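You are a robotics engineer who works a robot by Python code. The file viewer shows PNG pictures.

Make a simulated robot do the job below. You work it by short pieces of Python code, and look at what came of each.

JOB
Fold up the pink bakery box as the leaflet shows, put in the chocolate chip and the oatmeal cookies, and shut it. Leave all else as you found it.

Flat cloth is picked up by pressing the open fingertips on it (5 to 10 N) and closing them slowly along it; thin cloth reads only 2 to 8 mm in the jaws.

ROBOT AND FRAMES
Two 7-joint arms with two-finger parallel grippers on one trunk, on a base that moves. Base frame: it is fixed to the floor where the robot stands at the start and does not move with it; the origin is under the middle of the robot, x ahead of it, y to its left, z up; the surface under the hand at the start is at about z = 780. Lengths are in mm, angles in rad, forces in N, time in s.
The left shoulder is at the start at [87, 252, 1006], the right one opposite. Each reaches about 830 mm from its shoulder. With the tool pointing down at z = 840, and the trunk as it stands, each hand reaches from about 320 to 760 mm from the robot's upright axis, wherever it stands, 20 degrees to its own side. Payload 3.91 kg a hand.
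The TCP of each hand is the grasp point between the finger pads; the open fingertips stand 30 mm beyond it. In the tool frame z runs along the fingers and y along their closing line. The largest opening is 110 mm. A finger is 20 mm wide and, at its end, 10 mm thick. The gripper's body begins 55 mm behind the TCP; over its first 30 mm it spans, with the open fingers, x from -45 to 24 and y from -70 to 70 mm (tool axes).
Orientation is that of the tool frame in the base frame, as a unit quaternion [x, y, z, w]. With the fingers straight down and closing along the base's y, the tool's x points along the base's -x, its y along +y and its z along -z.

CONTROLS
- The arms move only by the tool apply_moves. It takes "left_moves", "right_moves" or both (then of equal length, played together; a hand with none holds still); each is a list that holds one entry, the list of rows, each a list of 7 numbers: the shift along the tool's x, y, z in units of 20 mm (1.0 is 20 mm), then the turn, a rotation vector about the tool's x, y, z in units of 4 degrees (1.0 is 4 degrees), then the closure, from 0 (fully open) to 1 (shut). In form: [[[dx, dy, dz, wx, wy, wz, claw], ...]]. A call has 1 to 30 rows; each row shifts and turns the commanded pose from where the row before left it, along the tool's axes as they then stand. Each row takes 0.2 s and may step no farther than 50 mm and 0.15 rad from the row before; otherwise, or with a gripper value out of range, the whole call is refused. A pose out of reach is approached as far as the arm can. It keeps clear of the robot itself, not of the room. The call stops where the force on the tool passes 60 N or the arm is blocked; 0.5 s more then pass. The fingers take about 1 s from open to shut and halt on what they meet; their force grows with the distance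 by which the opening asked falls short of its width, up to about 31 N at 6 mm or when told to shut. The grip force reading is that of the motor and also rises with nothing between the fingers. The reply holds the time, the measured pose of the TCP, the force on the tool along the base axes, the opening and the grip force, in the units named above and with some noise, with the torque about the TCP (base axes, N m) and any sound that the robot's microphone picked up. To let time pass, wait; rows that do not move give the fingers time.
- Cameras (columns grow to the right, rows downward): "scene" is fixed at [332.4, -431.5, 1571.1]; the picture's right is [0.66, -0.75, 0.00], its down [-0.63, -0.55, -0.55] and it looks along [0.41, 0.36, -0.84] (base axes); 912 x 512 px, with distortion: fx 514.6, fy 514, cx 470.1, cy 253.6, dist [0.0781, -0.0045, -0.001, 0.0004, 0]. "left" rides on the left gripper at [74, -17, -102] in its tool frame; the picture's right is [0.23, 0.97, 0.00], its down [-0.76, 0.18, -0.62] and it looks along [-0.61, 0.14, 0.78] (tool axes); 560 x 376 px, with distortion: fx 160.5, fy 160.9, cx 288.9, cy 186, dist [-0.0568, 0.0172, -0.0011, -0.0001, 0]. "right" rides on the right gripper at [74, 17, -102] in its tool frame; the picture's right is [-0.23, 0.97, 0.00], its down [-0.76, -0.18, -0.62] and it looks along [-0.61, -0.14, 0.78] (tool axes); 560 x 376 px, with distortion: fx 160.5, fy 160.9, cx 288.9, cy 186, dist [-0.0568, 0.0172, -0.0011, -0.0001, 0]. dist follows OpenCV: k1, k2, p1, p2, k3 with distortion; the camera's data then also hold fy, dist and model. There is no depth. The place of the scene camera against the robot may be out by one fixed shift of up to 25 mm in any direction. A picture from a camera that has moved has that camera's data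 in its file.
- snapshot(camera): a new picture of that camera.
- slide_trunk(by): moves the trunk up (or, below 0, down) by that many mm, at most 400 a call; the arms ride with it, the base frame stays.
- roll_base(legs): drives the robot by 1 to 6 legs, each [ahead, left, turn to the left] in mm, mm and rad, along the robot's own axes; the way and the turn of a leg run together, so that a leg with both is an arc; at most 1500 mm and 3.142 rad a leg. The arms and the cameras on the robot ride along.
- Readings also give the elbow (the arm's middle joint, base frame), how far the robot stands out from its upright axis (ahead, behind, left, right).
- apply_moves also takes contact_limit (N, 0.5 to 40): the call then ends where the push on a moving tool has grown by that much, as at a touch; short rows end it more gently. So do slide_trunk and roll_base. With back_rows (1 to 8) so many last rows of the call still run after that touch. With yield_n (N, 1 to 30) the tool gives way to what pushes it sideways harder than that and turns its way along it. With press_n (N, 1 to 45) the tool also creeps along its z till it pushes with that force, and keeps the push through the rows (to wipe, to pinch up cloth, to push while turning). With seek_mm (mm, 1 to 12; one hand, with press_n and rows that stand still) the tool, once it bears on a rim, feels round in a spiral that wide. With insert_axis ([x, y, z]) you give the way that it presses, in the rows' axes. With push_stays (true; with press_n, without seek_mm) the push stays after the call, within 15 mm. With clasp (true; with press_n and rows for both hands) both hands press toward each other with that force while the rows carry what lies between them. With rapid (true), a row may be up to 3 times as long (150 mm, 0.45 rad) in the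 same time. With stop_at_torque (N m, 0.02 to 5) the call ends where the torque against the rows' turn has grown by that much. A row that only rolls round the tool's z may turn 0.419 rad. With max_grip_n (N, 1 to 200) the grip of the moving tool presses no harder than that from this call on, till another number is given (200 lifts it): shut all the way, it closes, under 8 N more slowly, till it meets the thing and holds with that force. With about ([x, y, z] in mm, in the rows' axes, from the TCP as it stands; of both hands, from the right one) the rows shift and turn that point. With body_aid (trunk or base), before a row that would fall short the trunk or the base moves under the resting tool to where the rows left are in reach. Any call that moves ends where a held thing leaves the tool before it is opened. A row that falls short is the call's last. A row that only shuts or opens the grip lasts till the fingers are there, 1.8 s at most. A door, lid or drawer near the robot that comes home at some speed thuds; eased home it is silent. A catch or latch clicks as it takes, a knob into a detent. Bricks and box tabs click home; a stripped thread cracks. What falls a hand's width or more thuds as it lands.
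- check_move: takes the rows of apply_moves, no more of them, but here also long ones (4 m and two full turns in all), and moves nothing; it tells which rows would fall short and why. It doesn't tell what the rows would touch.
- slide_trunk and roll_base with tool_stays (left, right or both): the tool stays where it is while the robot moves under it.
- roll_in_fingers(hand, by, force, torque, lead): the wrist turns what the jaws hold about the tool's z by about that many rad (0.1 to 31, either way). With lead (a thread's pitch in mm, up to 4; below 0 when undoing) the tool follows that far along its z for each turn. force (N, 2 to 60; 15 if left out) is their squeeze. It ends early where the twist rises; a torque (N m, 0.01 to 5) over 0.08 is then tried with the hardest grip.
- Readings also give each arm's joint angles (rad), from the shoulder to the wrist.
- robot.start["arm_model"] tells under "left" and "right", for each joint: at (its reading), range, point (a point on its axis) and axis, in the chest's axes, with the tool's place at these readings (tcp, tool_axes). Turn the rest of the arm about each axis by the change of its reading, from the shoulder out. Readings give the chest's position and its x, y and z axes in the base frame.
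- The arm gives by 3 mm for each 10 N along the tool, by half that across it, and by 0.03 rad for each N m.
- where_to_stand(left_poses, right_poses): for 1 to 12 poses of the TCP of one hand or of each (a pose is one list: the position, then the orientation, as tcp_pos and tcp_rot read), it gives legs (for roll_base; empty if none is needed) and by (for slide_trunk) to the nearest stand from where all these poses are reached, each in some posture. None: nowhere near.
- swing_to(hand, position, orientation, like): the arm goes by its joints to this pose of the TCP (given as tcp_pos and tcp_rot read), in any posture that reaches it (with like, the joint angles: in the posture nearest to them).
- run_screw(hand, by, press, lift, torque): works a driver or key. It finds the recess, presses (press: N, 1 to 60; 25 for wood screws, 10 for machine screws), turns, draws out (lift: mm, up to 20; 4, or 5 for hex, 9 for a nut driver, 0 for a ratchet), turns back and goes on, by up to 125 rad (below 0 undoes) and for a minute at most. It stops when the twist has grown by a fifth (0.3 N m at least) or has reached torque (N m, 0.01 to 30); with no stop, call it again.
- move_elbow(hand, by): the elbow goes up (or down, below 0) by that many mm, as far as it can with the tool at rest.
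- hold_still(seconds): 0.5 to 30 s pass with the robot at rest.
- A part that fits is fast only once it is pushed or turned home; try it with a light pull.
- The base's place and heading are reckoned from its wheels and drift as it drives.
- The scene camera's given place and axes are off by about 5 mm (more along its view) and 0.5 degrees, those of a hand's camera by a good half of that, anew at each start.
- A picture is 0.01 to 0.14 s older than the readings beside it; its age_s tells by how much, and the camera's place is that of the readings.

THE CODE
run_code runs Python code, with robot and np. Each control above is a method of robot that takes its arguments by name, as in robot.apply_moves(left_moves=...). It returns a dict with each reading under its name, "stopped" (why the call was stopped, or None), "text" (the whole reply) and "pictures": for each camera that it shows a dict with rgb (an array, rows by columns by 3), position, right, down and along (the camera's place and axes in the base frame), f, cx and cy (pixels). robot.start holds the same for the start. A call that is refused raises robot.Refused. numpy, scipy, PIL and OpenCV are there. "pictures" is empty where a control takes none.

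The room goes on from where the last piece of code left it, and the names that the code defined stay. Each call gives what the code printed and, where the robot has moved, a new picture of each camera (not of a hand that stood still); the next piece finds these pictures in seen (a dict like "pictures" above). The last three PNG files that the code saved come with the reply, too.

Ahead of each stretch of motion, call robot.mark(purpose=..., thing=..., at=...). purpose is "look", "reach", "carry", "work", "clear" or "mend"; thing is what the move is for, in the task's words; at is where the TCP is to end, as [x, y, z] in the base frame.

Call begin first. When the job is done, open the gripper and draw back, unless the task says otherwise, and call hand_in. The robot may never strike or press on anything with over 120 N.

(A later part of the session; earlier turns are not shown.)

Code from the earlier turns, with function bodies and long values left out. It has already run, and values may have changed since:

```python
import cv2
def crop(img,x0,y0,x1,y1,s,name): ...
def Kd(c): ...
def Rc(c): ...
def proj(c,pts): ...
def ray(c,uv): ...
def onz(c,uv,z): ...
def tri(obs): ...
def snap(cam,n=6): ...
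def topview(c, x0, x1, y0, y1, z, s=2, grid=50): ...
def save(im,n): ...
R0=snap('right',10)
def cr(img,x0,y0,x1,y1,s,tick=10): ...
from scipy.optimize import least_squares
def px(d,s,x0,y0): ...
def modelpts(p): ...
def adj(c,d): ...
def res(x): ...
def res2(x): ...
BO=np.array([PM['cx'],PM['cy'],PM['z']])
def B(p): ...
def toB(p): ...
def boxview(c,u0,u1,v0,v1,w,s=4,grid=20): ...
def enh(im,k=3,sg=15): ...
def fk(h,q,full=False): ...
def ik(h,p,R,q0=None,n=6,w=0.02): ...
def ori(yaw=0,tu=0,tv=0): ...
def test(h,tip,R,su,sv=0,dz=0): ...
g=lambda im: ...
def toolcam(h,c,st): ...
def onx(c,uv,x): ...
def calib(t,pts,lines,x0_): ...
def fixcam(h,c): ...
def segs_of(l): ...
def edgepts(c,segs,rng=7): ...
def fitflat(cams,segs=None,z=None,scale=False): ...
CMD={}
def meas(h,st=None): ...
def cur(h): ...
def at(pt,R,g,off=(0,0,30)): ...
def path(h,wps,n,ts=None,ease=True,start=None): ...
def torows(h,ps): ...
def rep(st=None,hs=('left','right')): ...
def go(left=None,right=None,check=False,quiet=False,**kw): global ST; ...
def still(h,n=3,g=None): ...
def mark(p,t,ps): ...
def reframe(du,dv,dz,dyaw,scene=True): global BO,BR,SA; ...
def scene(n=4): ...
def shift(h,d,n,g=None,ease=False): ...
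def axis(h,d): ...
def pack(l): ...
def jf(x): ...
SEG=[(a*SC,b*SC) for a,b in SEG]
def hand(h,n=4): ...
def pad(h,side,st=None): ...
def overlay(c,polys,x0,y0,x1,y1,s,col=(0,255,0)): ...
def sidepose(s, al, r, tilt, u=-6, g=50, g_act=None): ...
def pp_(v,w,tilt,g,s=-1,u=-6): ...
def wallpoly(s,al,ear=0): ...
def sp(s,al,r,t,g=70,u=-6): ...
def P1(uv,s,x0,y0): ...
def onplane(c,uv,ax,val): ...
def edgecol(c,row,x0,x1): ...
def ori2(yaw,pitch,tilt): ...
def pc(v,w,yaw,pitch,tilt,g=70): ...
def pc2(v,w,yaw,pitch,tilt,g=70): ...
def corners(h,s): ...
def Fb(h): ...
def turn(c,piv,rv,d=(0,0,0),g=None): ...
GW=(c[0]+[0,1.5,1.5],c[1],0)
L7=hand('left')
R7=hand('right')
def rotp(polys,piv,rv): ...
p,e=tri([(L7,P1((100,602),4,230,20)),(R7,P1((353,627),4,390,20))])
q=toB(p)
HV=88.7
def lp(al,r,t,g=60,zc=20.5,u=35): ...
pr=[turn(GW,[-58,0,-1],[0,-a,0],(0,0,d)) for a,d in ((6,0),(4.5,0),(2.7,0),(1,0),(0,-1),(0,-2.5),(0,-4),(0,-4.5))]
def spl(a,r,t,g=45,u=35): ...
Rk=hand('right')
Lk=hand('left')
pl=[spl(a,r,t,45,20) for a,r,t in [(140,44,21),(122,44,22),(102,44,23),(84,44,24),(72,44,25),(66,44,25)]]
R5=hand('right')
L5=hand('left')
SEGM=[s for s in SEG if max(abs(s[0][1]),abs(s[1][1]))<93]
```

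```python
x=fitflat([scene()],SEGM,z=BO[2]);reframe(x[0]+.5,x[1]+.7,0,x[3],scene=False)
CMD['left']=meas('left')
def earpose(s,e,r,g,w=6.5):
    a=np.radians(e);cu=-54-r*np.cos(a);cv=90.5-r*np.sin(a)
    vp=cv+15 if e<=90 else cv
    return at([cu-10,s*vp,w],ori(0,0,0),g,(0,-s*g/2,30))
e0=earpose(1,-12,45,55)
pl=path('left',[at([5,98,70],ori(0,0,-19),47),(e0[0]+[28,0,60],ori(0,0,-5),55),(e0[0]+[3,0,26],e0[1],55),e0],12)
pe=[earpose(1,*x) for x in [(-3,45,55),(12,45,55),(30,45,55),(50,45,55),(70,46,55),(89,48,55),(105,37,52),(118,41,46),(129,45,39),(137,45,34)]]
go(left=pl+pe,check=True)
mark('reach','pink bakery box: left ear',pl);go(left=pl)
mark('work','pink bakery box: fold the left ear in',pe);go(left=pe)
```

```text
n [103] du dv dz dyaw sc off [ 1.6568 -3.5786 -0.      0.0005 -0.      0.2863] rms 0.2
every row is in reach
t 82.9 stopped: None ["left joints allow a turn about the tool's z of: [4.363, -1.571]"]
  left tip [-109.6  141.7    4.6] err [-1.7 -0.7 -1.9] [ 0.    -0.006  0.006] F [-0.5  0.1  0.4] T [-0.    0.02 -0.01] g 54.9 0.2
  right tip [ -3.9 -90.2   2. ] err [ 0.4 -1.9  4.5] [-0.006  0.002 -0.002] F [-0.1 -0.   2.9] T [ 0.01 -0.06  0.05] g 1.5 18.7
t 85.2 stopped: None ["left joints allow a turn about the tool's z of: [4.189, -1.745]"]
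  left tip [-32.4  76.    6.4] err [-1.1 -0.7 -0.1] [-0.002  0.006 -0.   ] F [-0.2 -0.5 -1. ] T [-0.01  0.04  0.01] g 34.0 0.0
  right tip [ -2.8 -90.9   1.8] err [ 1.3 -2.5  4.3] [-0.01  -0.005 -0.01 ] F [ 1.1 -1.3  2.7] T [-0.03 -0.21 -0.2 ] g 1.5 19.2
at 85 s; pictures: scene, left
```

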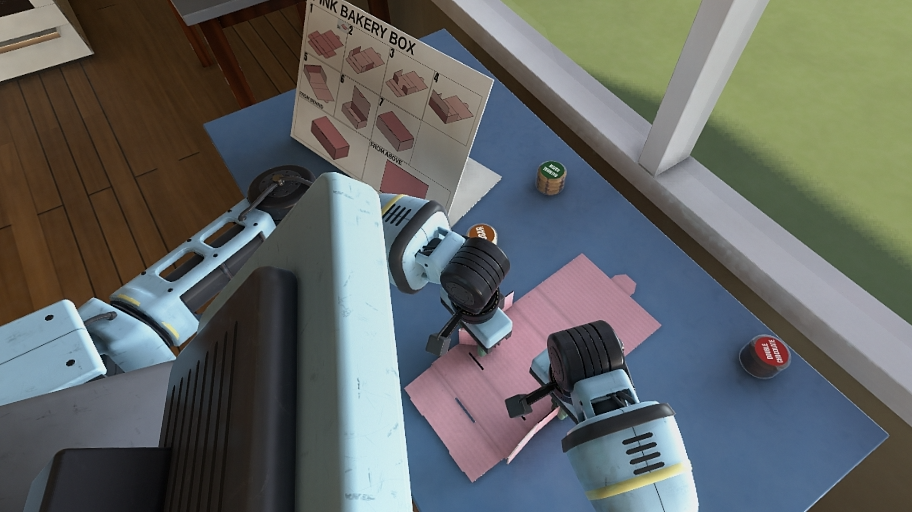

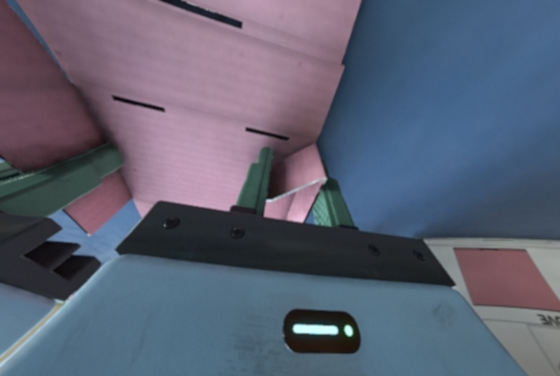

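```python
R5=hand('right');L5=hand('left');save(np.hstack([overlay(L5,wallpoly(1,90,135),220,100,370,240,6),overlay(R5,wallpoly(1,90,135),360,0,560,210,4)]),'f.png');fitflat([scene()],SEGM,z=BO[2])
```

```text
n [98] du dv dz dyaw sc off [ 1.6986 -1.6446  0.     -0.0201  0.      0.3105] rms 0.23
at 85 s; pictures: f.png
```

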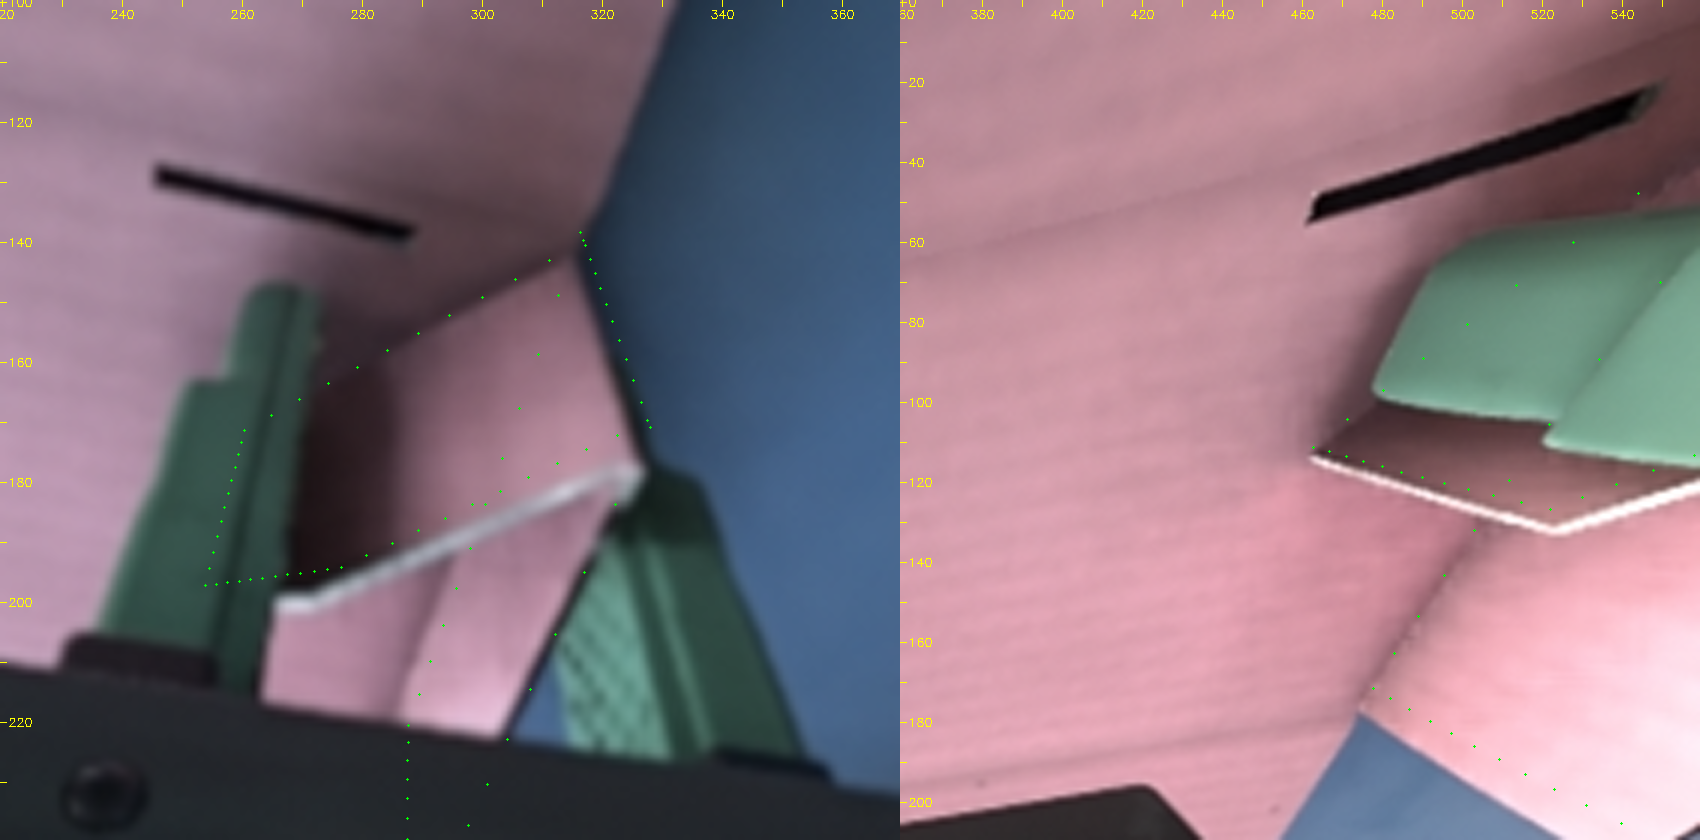

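```python
c=cur('left');print(c[0])
pl=[(c[0]+[du,dv,0],c[1],g) for du,dv,g in [(1,0.3,30),(2,1.5,26),(3,3,22),(3,3.5,19),(3,3.5,19),(3,3.5,19),(3,3.5,19)]]
mark('work','pink bakery box: crease the left ear',pl)
go(left=pl,max_grip_n=4,contact_limit=5)
R5=hand('right');L5=hand('left');save(np.hstack([overlay(L5,wallpoly(1,90,150),220,100,370,240,6),overlay(R5,wallpoly(1,90,150),360,0,560,210,4)]),'f.png');fitflat([scene()],SEGM,z=BO[2])
```

```text
[-31.08908343  76.8100738   36.5       ]
t 87.0 stopped: stopped in row 4 (left hand): the force on the tool changed by as much as was asked; the commanded pose now lies on the row's line, as far along as the tool got ["left joints allow a turn about the tool's z of: [4.189, -1.745]", "stopped in row 4 (left hand): the force on the tool changed by as much as was asked; the commanded pose now lies on the row's line, as far along as the tool got"]
  left tip [-29.2  80.7   5.3] err [0. 0. 0.] [0. 0. 0.] F [-0.1  2.5 -0.2] T [ 0.1   0.06 -0.02] g 18.5 1.9
  right tip [ -1.8 -93.2   0.8] err [ 2.1 -4.7  3.3] [-0.013 -0.007 -0.012] F [ 1.1 -2.8  1.4] T [-0.08 -0.19 -0.11] g 1.6 18.9
n [63] du dv dz dyaw sc off [ 2.6066 -3.735   0.     -0.0209  0.      0.2405] rms 0.23
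at 87 s; pictures: scene, left, f.png
```

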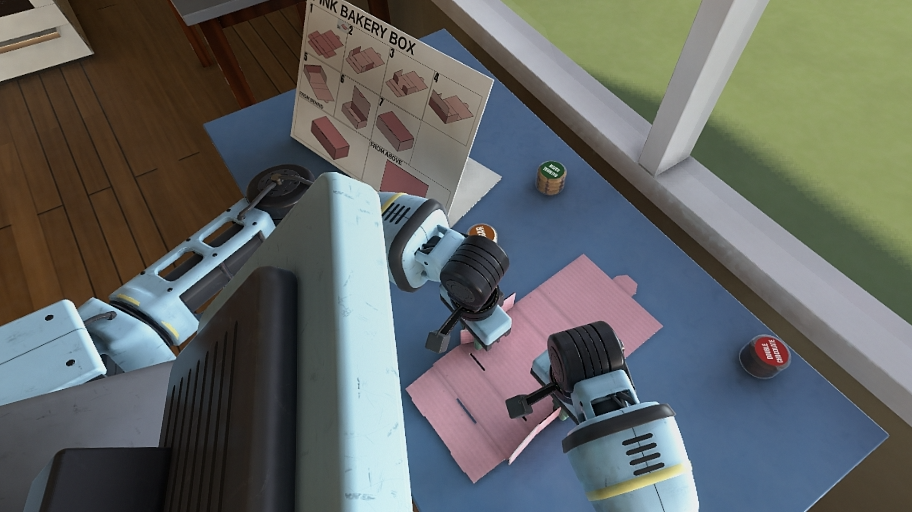

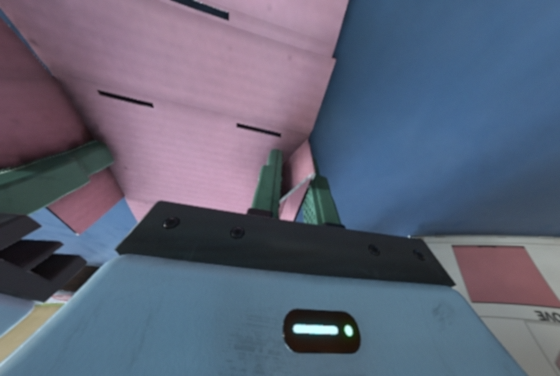

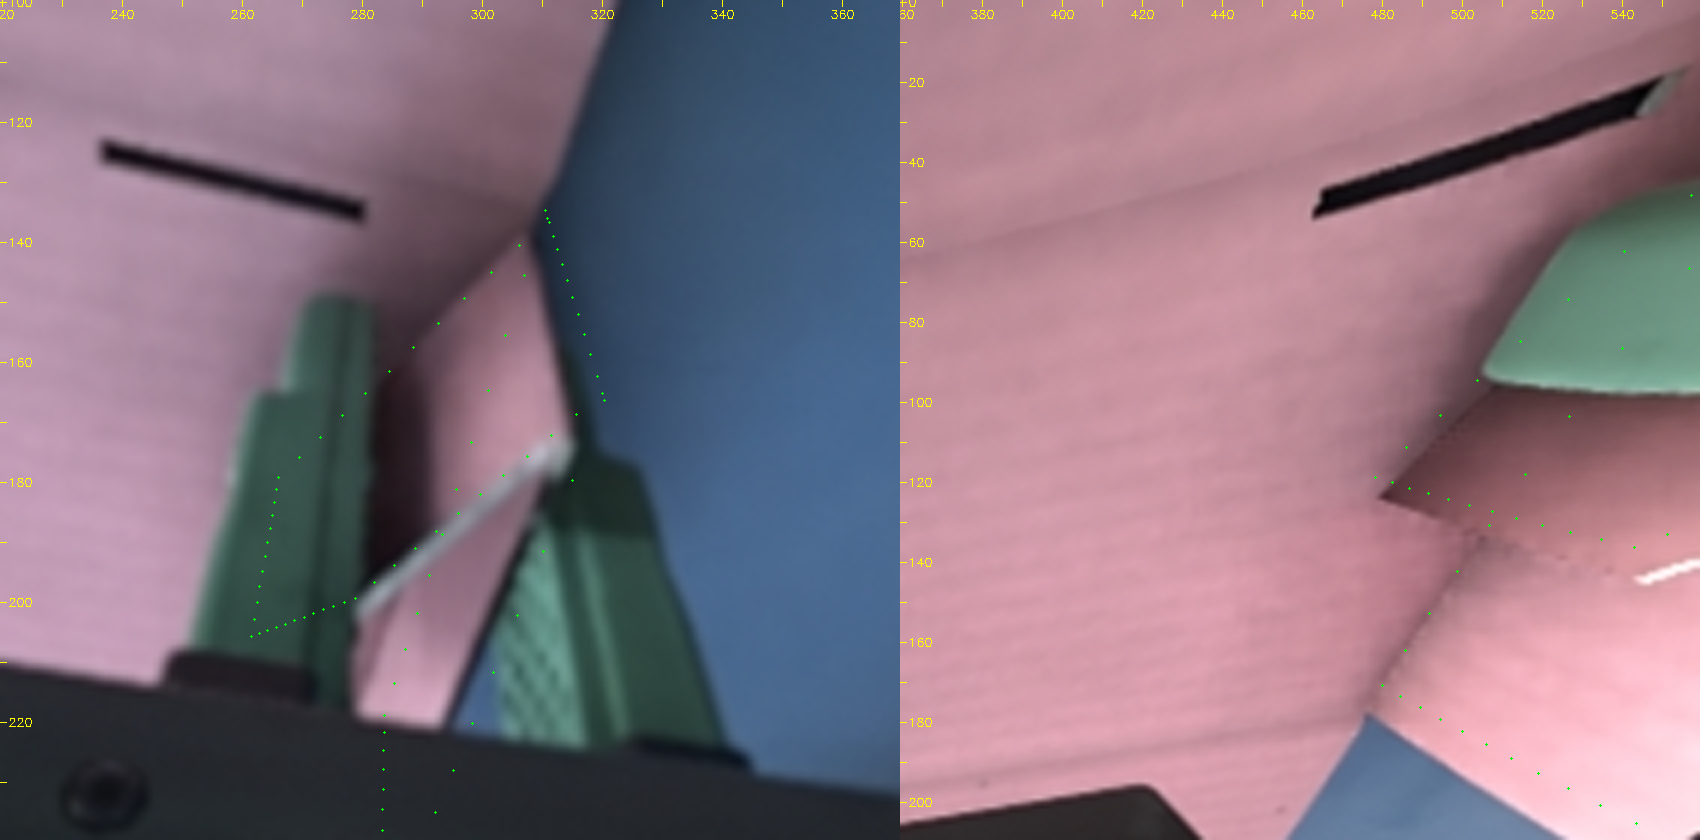

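```python
ST=robot.hold_still(seconds=4)
reframe(2,-2,0,-0.015,scene=False)
pl=[earpose(1,e,r,g,w) for e,r,g,w in [(146,42,27,7),(134,43,36,11),(120,41,44,19),(104,37,46,30),(88,48,46,42),(76,46,44,54),(74,44,42,64)]]
mark('clear','pink bakery box: left ear',pl)
go(left=pl,max_grip_n=18)
R5=hand('right');L5=hand('left');save(np.hstack([overlay(L5,wallpoly(1,90,90),220,100,370,240,6),overlay(R5,wallpoly(1,90,90),360,0,560,210,4)]),'f.png');fitflat([scene()],SEGM,z=BO[2])
```

```text
t 92.8 stopped: None ["left joints allow a turn about the tool's z of: [4.363, -1.571]"]
  left tip [-74.4  83.7  65.1] err [ 1.7 -0.3  1.1] [-0.008 -0.003 -0.001] F [-0.1 -0.2 -0.4] T [ 0.03 -0.   -0.01] g 43.9 0.0
  right tip [ -3.1 -89.3   3.1] err [ 1.6 -2.9  5.6] [-0.009 -0.007 -0.01 ] F [-0.5 -0.3  0.3] T [ 0.01 -0.06  0.02] g 1.6 18.4
n [107] du dv dz dyaw sc off [-0.9598 -0.5223 -0.      0.0048 -0.      0.2658] rms 0.22
at 93 s; pictures: scene, left, f.png
```

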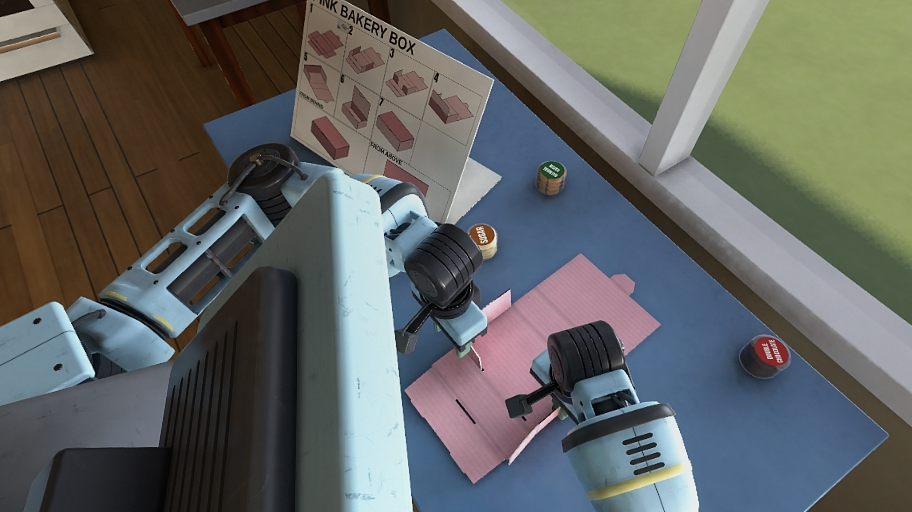

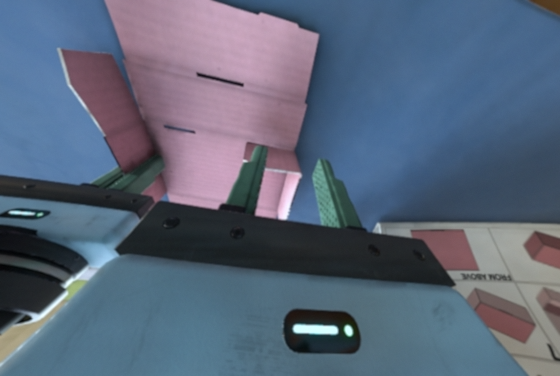

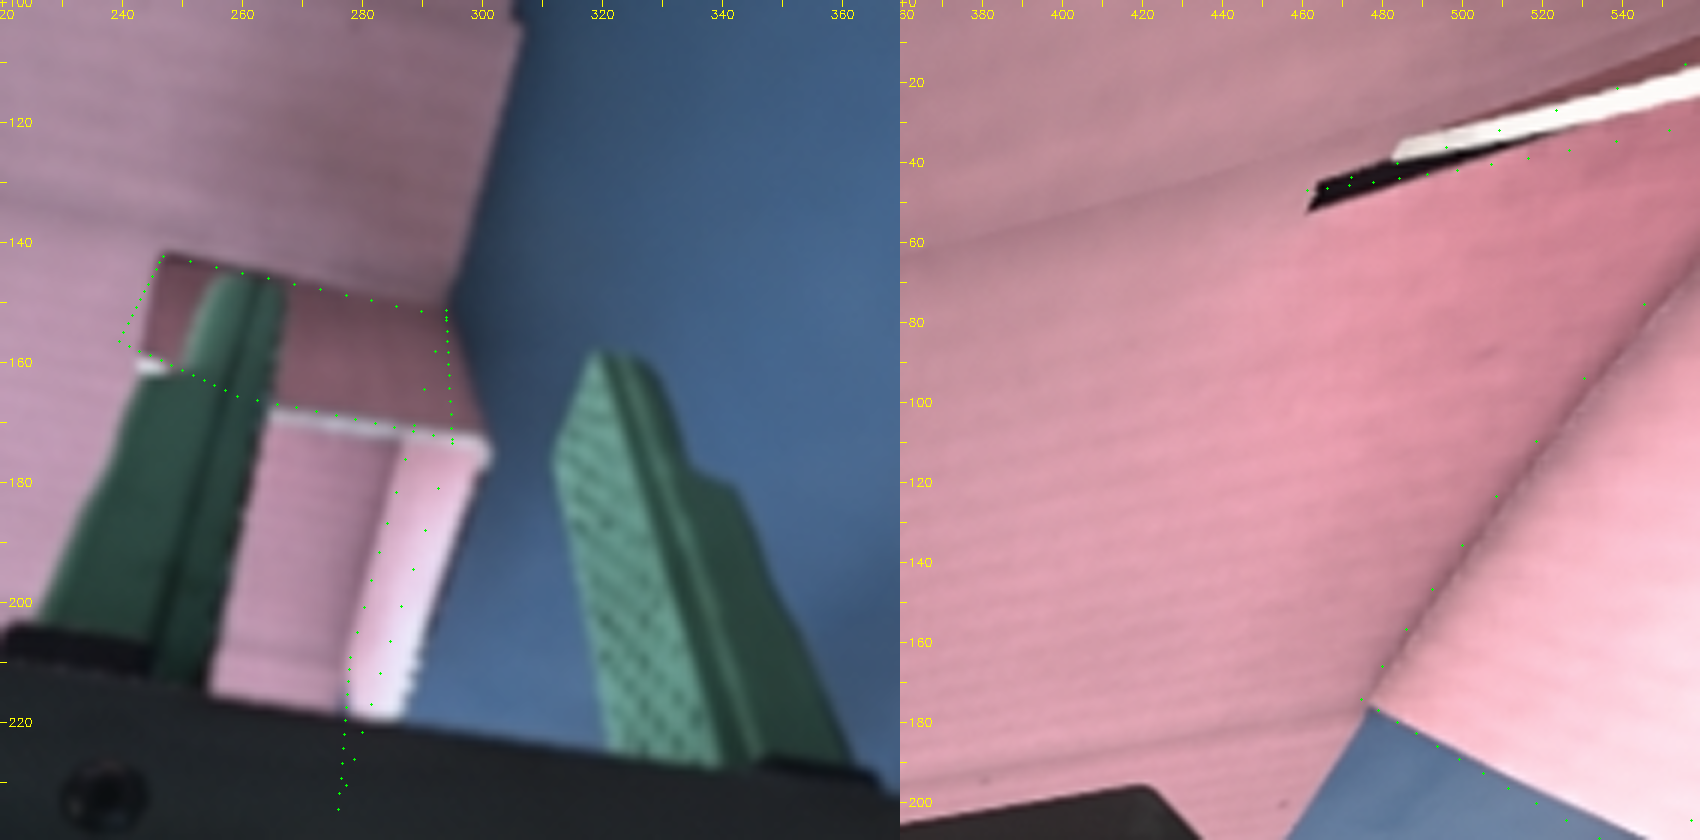

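```python
reframe(-0.4,0.2,0,0.0048,scene=False)
CMD['right']=(meas('right')[0],CMD['right'][1]);CMD['left']=meas('left')
c=cur('right');e0=earpose(-1,-32,48,55)
pr=[(c[0]+[0,-1,1],c[1],14),(c[0]+[0,-4,4],c[1],30)]
pr+=path('right',[at([-15,-101,58],ori(0,0,0),46),(e0[0]+[22,4,62],e0[1],55),(e0[0]+[2,0,28],e0[1],55),(e0[0]+[0,0,2],e0[1],55)],13,start=pr[-1])
RL=ori(0,-12,0)
pl=path('left',[at([20,93,70],ori(0,-9,0),36),at([40,93,40],RL,30),at([36,91,6],RL,20)],12)+[at([36,90.5,5.5],RL,g) for g in (10,0,0)]
go(pl,pr,check=True)
mark('reach','pink bakery box: right ear',pr)
go(pl,pr)
R5=hand('right');L5=hand('left');save(np.hstack([overlay(L5,wallpoly(-1,82,-8)+wallpoly(1,90,90),100,0,400,230,3),overlay(R5,wallpoly(-1,82,-8),200,0,500,230,3)]),'f.png');fitflat([scene()],SEGM,z=BO[2])
```

```text
every row is in reach
t 96.3 stopped: None ["left joints allow a turn about the tool's z of: [3.84, -2.094]", "right joints allow a turn about the tool's z of: [1.571, -4.363]"]
  left tip [34.5 91.3  3.3] err [-1.3  0.7 -2.3] [ 0.003  0.006 -0.002] F [ 0.9 -0.4  0.6] T [0.02 0.   0.03] g 1.7 19.5
  right tip [-104.2 -157.2    6.4] err [ 0.3  1.6 -2.1] [-0.01  -0.005 -0.008] F [-0.1  0.6 -0.5] T [0.01 0.02 0.  ] g 54.8 0.1
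n [106] du dv dz dyaw sc off [-0.6288 -0.9188 -0.     -0.0004 -0.      0.298 ] rms 0.27
at 96 s; pictures: scene, right, left, f.png
```

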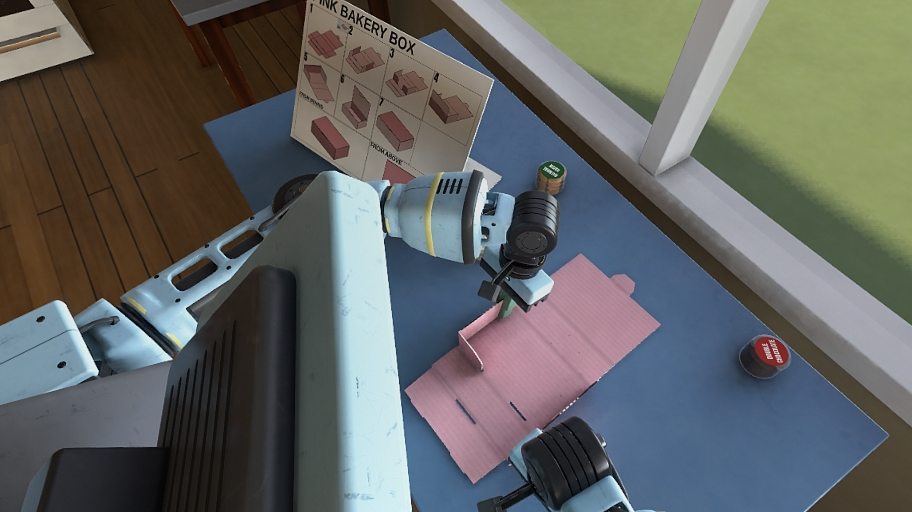

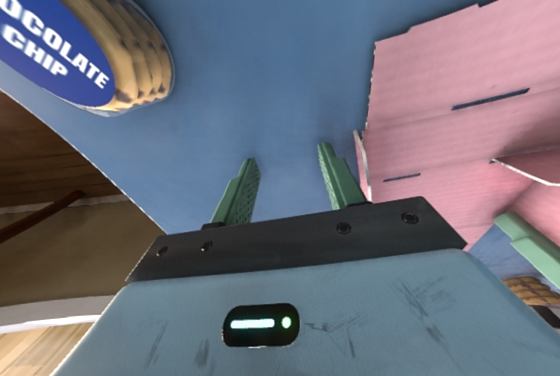

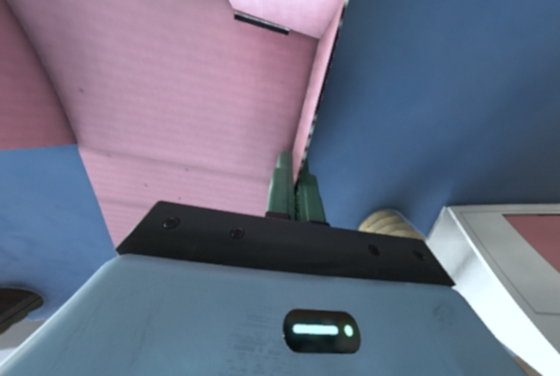

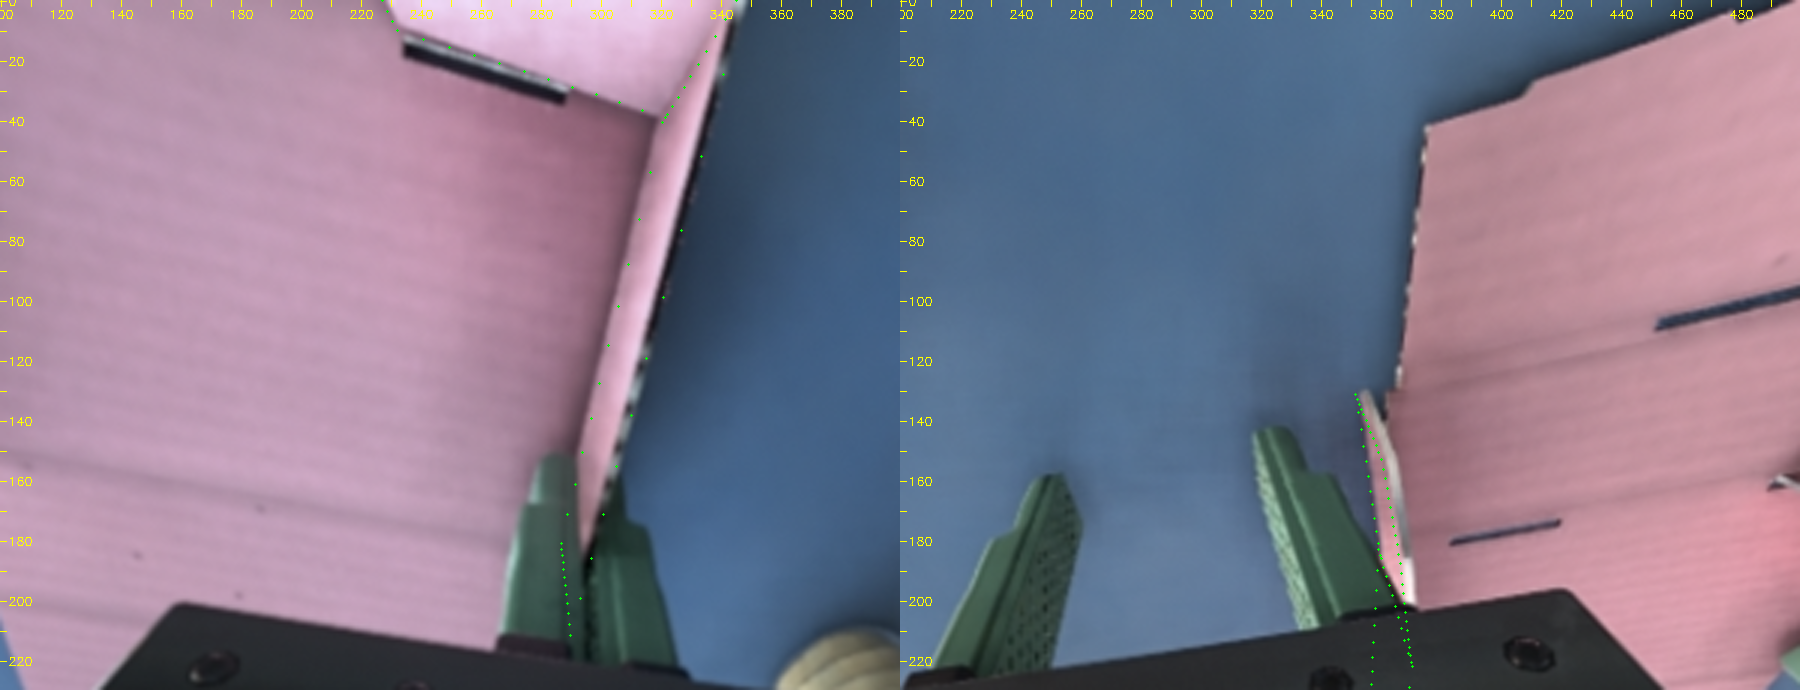

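```python
CMD['right']=meas('right');CMD['left']=meas('left');RC1=R5
pe=[earpose(-1,*x) for x in [(-20,47,55),(-4,45,55),(13,45,55),(31,45,55),(50,45,55),(70,46,55),(89,48,55),(105,37,52),(118,41,46),(129,43,38),(137,43,32)]]
pe+=[at([u,v,6.5],ori(0,0,0),g) for u,v,g in [(-32,-79.5,26),(-32,-81.5,22),(-32,-82.3,19),(-32,-82.3,19),(-32,-82.3,19)]]
mark('work','pink bakery box: fold the right ear in',pe);go(right=pe,max_grip_n=4)
R5=hand('right');L5=hand('left');save(np.hstack([overlay(R5,wallpoly(-1,90,150),220,100,370,240,6),overlay(L5,wallpoly(-1,90,150),0,0,200,210,4)]),'f.png');fitflat([scene()],SEGM,z=BO[2])
```

```text
t 100.6 stopped: None ["right joints allow a turn about the tool's z of: [1.745, -4.189]"]
  left tip [34.6 91.3  3.3] err [0.1 0.1 0. ] [-0.002  0.002  0.   ] F [-0.2  0.3  0.4] T [-0.04 -0.02 -0.03] g 1.7 18.9
  right tip [-32.5 -82.9   6.4] err [-0.6 -0.7 -0.1] [ 0.002 -0.002  0.002] F [ 0.4 -0.7  0.3] T [ 0.03 -0.   -0.02] g 19.4 0.3
n [99] du dv dz dyaw sc off [-0.654  -0.79   -0.     -0.0009 -0.      0.2893] rms 0.23
at 101 s; pictures: scene, right, f.png
```

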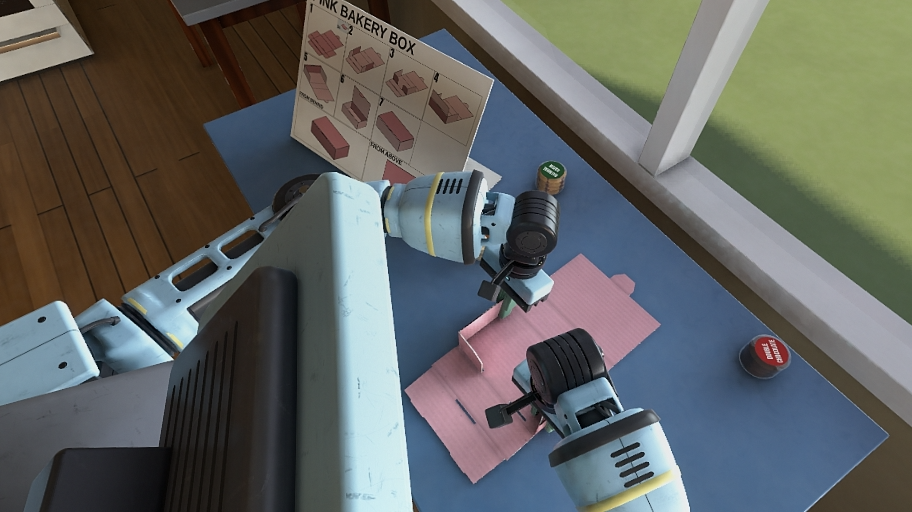

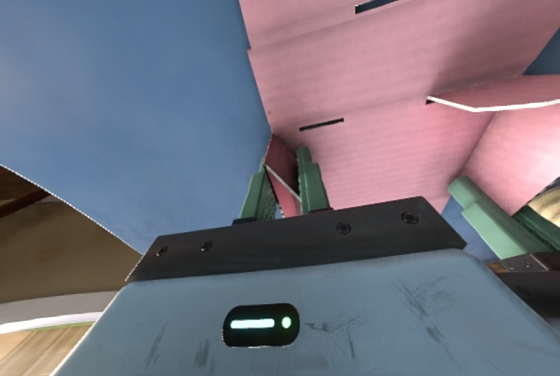

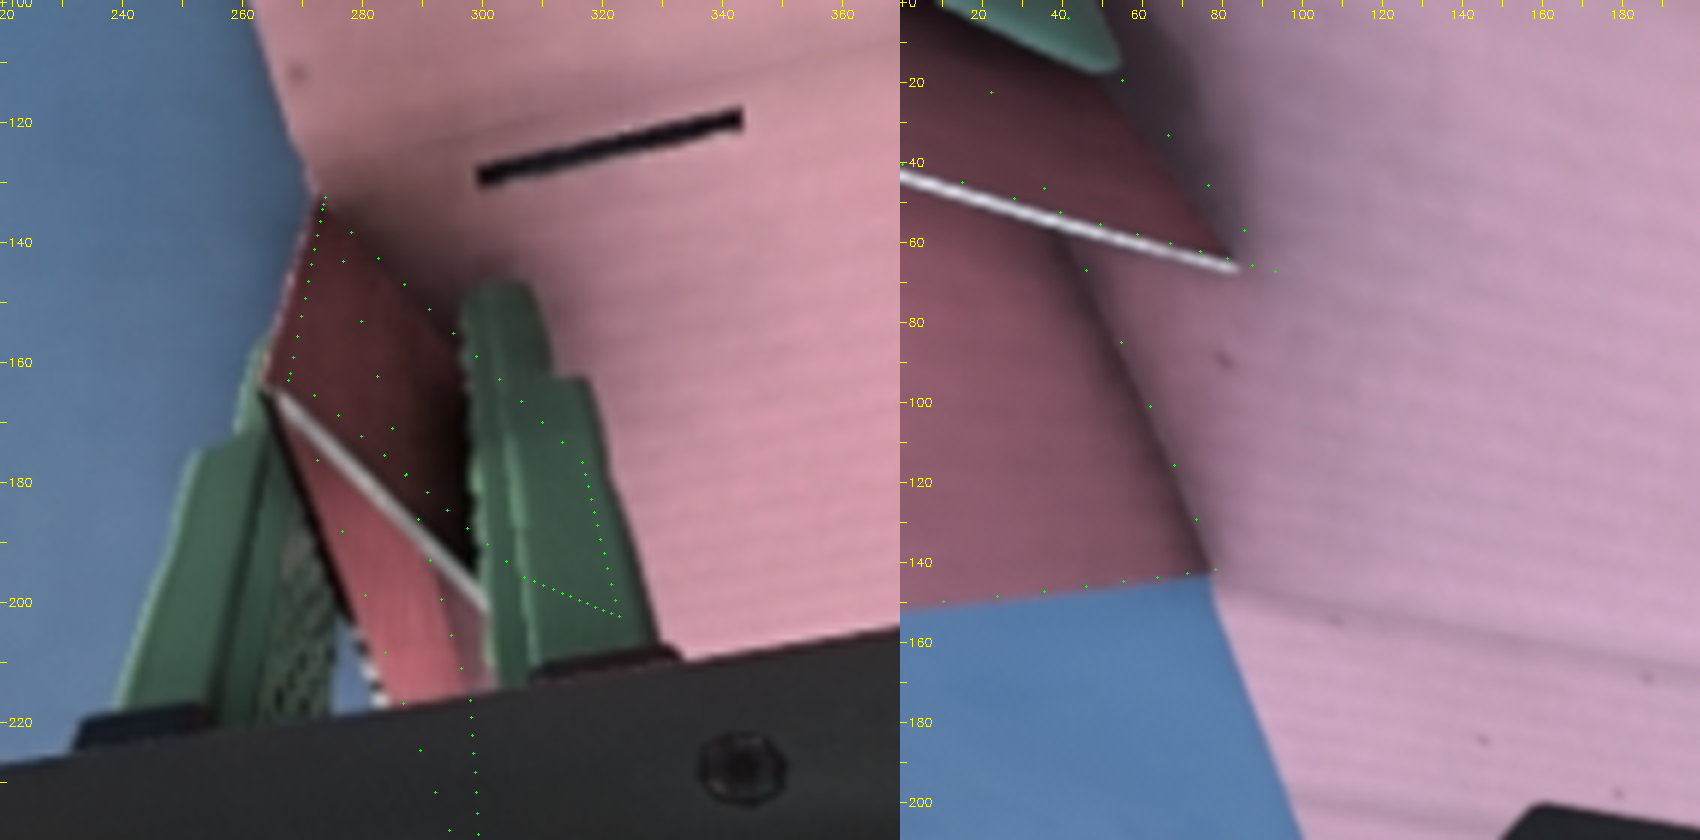

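```python
ST=robot.hold_still(seconds=4)
CMD['right']=meas('right')
pr=[earpose(-1,e,r,g,w) for e,r,g,w in [(146,40,27,7),(134,43,36,11),(120,41,44,19),(104,37,46,30),(88,48,46,42),(74,46,44,53),(62,46,36,60)]]
p2=path('right',[at([-100,-112,50],ori(40,0,22),10),at([-98,-118,14],ori(90,0,55),0)],18,start=pr[-1])
GL=cur('left')
pl=[GL]*10+[turn(GL,[58,0,-1],[0,a,0],(0,0,a/20)) for a in (0.6,2,4,6.3,8.5,10.3,11.5,12)]
go(right=pr+p2,check=True);go(left=pl,check=True)
mark('clear','pink bakery box: right ear',pr);go(right=pr,max_grip_n=12)
save(np.hstack([cr(RC1['rgb'],0,0,200,140,4),cr(R0['rgb'],150,10,290,150,4)]),'f.png')
```

```text
every row is in reach
every row is in reach
t 106.5 stopped: None ["right joints allow a turn about the tool's z of: [1.571, -4.363]"]
  left tip [34.5 91.2  3.3] err [0. 0. 0.] [-0.002  0.002  0.   ] F [-0.3  0.4 -1. ] T [-0.02 -0.03 -0.01] g 1.7 18.9
  right tip [-85.3 -84.9  60.6] err [ 0.2 -1.9  0.6] [-0.004 -0.002 -0.006] F [0.8 0.1 0.8] T [ 0.01  0.   -0.01] g 35.5 0.1
at 107 s; pictures: scene, right, f.png
```

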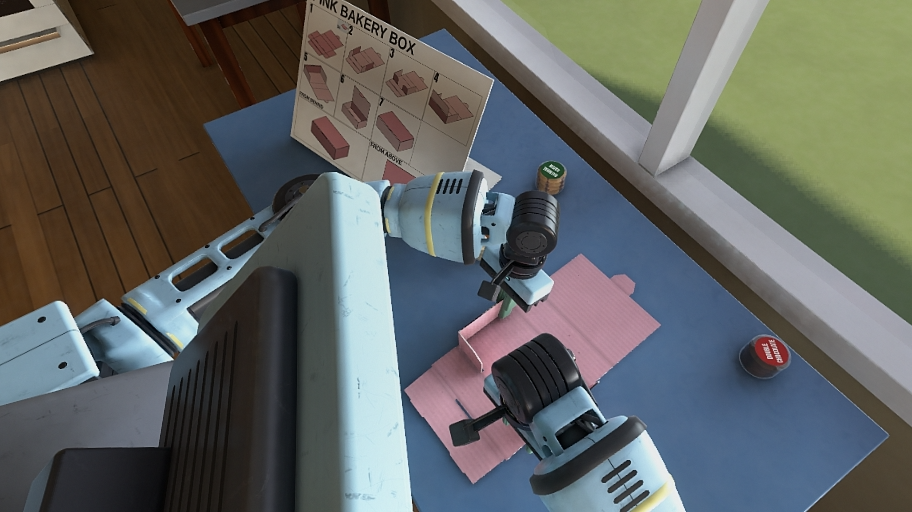

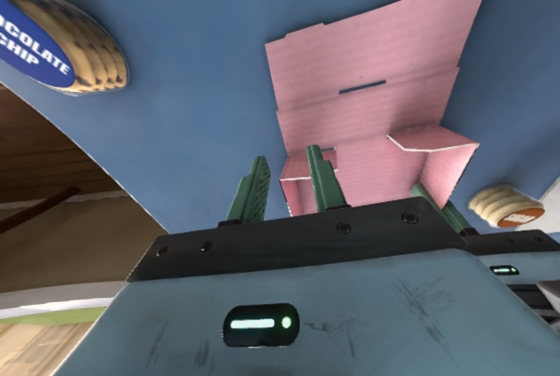

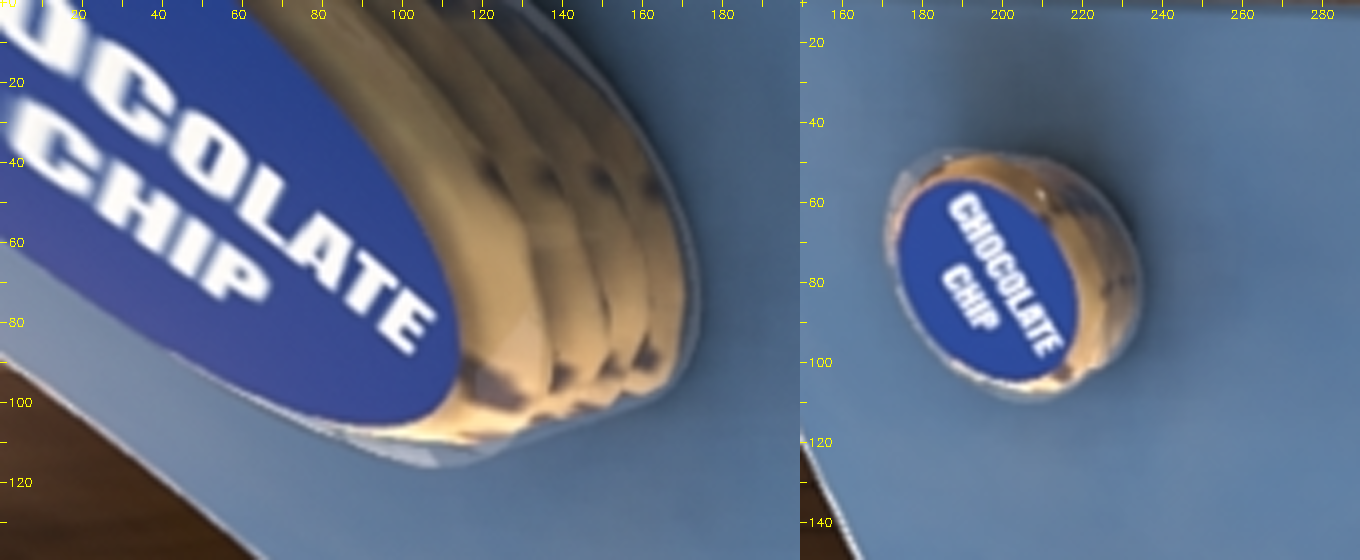

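```python
RC2=hand('right')
def labelpts(c,box,test):
    im=c['rgb'].astype(int);m=np.zeros(im.shape[:2],np.uint8);x0,y0,x1,y1=box
    m[y0:y1,x0:x1]=test(im[y0:y1,x0:x1]);m=cv2.morphologyEx(m,cv2.MORPH_CLOSE,np.ones((3,3),np.uint8))
    k=max(cv2.findContours(m,cv2.RETR_EXTERNAL,cv2.CHAIN_APPROX_NONE)[0],key=cv2.contourArea)
    k=cv2.convexHull(k)[:,0].astype(float);return k[(k[:,0]>1)&(k[:,1]>1)&(k[:,0]<im.shape[1]-2)]
blue=lambda i:(i[...,2]>i[...,1]+50)&(i[...,2]>i[...,0]+50)
def fitdisc(obs,x0_,wprior=None):
    def f(x):
        r=[]
        for c,k in obs: r+=list(np.linalg.norm(onplane(c,k,2,x[2])[:,:2]-x[:2],axis=1)-x[3])
        if wprior: r.append((x[2]-wprior[0])/wprior[1])
        return r
    s=least_squares(f,x0_,loss='soft_l1');print(s.x.round(1),np.std(s.fun).round(2),[len(k) for c,k in obs]);return s.x
CH=fitdisc([(c,labelpts(c,(0,0,130,120),blue)) for c in (RC1,RC2)],[-205,-245,42,22])
print(np.linalg.norm(onplane(RC1,[P1((698,300),4,0,0)],2,-1.5)[0,:2]-CH[:2]),np.linalg.norm(onplane(RC1,[P1((300,428),4,0,0)],2,CH[2])[0,:2]-CH[:2]))
save(overlay(RC2,wallpoly(-1,85,90)+wallpoly(1,90,90),260,100,490,220,6),'f.png')
```

```text
[-200.7 -241.8   43.1   22.1] 0.3 [24, 18]
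26.068046852612973 24.56841194773449
at 107 s; pictures: f.png
```

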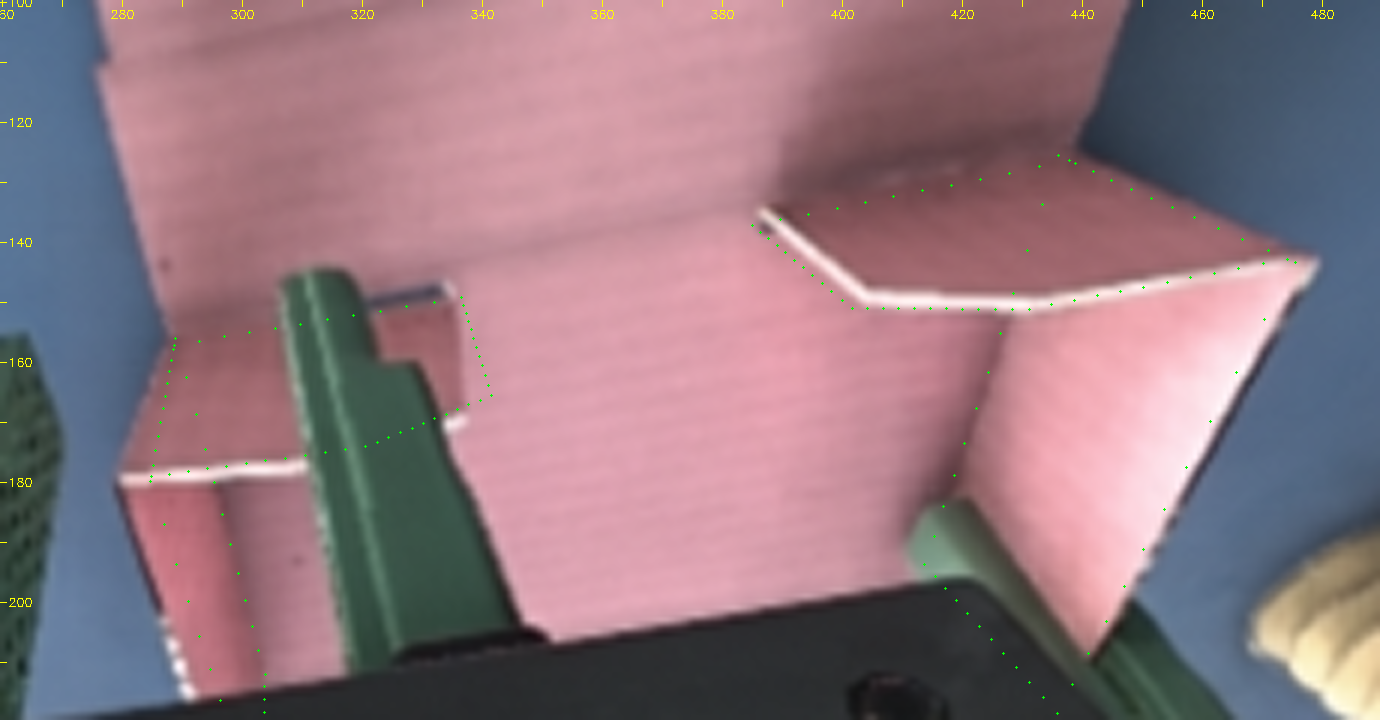

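```python
CHW=B([CH[0],CH[1],0])
def boxpts(x0,x1,y0,y1,z0,z1,st=8):
    g=np.meshgrid(*[np.linspace(a,b,max(2,int((b-a)/st)+1)) for a,b in ((x0,x1),(y0,y1),(z0,z1))],indexing='ij');P=np.stack([a.ravel() for a in g],1)
    return P[(np.isclose(P,[x0,y0,z0])|np.isclose(P,[x1,y1,z1])).any(1)]
cyl=np.array([[48*np.cos(a),48*np.sin(a),z] for a in np.linspace(0,6.28,30) for z in np.linspace(-230,-125,10)])
def handpts(h,ps,fingers=True):
    p,R,g=ps;cy=-20 if h=='left' else 20
    P=[boxpts(-45,24,-70,70,-125,-55),cyl,boxpts(66,108,cy-20,cy+20,-138,-92)]
    if fingers:
        for s in (1,-1): P+=[boxpts(-10,10,g/2,g/2+10,5,30,4)*[1,s,1],boxpts(-10,10,g/2,g/2+15,-55,5,5)*[1,s,1]]
    return p+np.vstack(P)@R.T
def packclear(P,c,r=26,h=44): return np.hypot(np.maximum(np.linalg.norm(P[:,:2]-c[:2],axis=1)-r,0),np.maximum(P[:,2]-h,0)).min()
p2=path('right',[at([-97,-106,50],ori(40,0,22),10),at([-95,-106,14],ori(90,0,54),0)],18)
print([(round(packclear(handpts('right',x),CH)),round(handpts('right',x)[:,2].min())) for x in p2])
pl=[GL]*11+[turn(GL,[58,0,-1],[0,a,0],(0,0,a/20)) for a in (1,3,5.5,8,10,11.4,12)]
if min(packclear(handpts('right',x),CH) for x in p2)>8:
    mark('reach','pink bakery box: front wall',p2);go(pl,p2)
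def frontpoly(a1,a2,a3):
    f=lambda a:np.array([-np.cos(np.radians(a)),0,np.sin(np.radians(a))]);Y=np.array([0,1,0])
    h1=np.array([-58.6,0,0]);h2=h1+51.3*f(a1);h3=h2+7.4*f(a1+a2);e=h3+50.6*f(a1+a2+a3)
    return [[h1+90*Y,h2+89*Y,h3+87.6*Y,e+85.6*Y,e-85.6*Y,h3-87.6*Y,h2-89*Y,h1-90*Y,h1+90*Y],[h2+89*Y,h2-89*Y],[h3+87.6*Y,h3-87.6*Y]]
R5=hand('right');save(overlay(R5,rotp(frontpoly(0,0,0),[58,0,-1],[0,12,0]),160,0,440,230,5),'f.png')
```

```text
[(140, 59), (137, 58), (133, 56), (128, 54), (125, 52), (122, 49), (108, 47), (95, 44), (79, 40), (62, 36), (46, 32), (31, 27), (15, 23), (14, 18), (23, 14), (31, 11), (31, 4), (27, -2)]
t 110.5 stopped: None ["left joints allow a turn about the tool's z of: [3.665, -2.269]", "right joints allow a turn about the tool's z of: [3.84, -2.269]"]
  left tip [35.4 90.6  9.7] err [-0.7 -0.4  1.1] [-0.004 -0.006  0.005] F [0.2 0.1 0.4] T [-0.04 -0.03  0.04] g 1.7 15.6
  right tip [ -94.8 -106.6   14.8] err [ 0.2 -0.5  1. ] [-0.006  0.    -0.002] F [ 0.5 -0.2  0.2] T [0.03 0.01 0.02] g 0.1 7.1
at 110 s; pictures: scene, right, left, f.png
```

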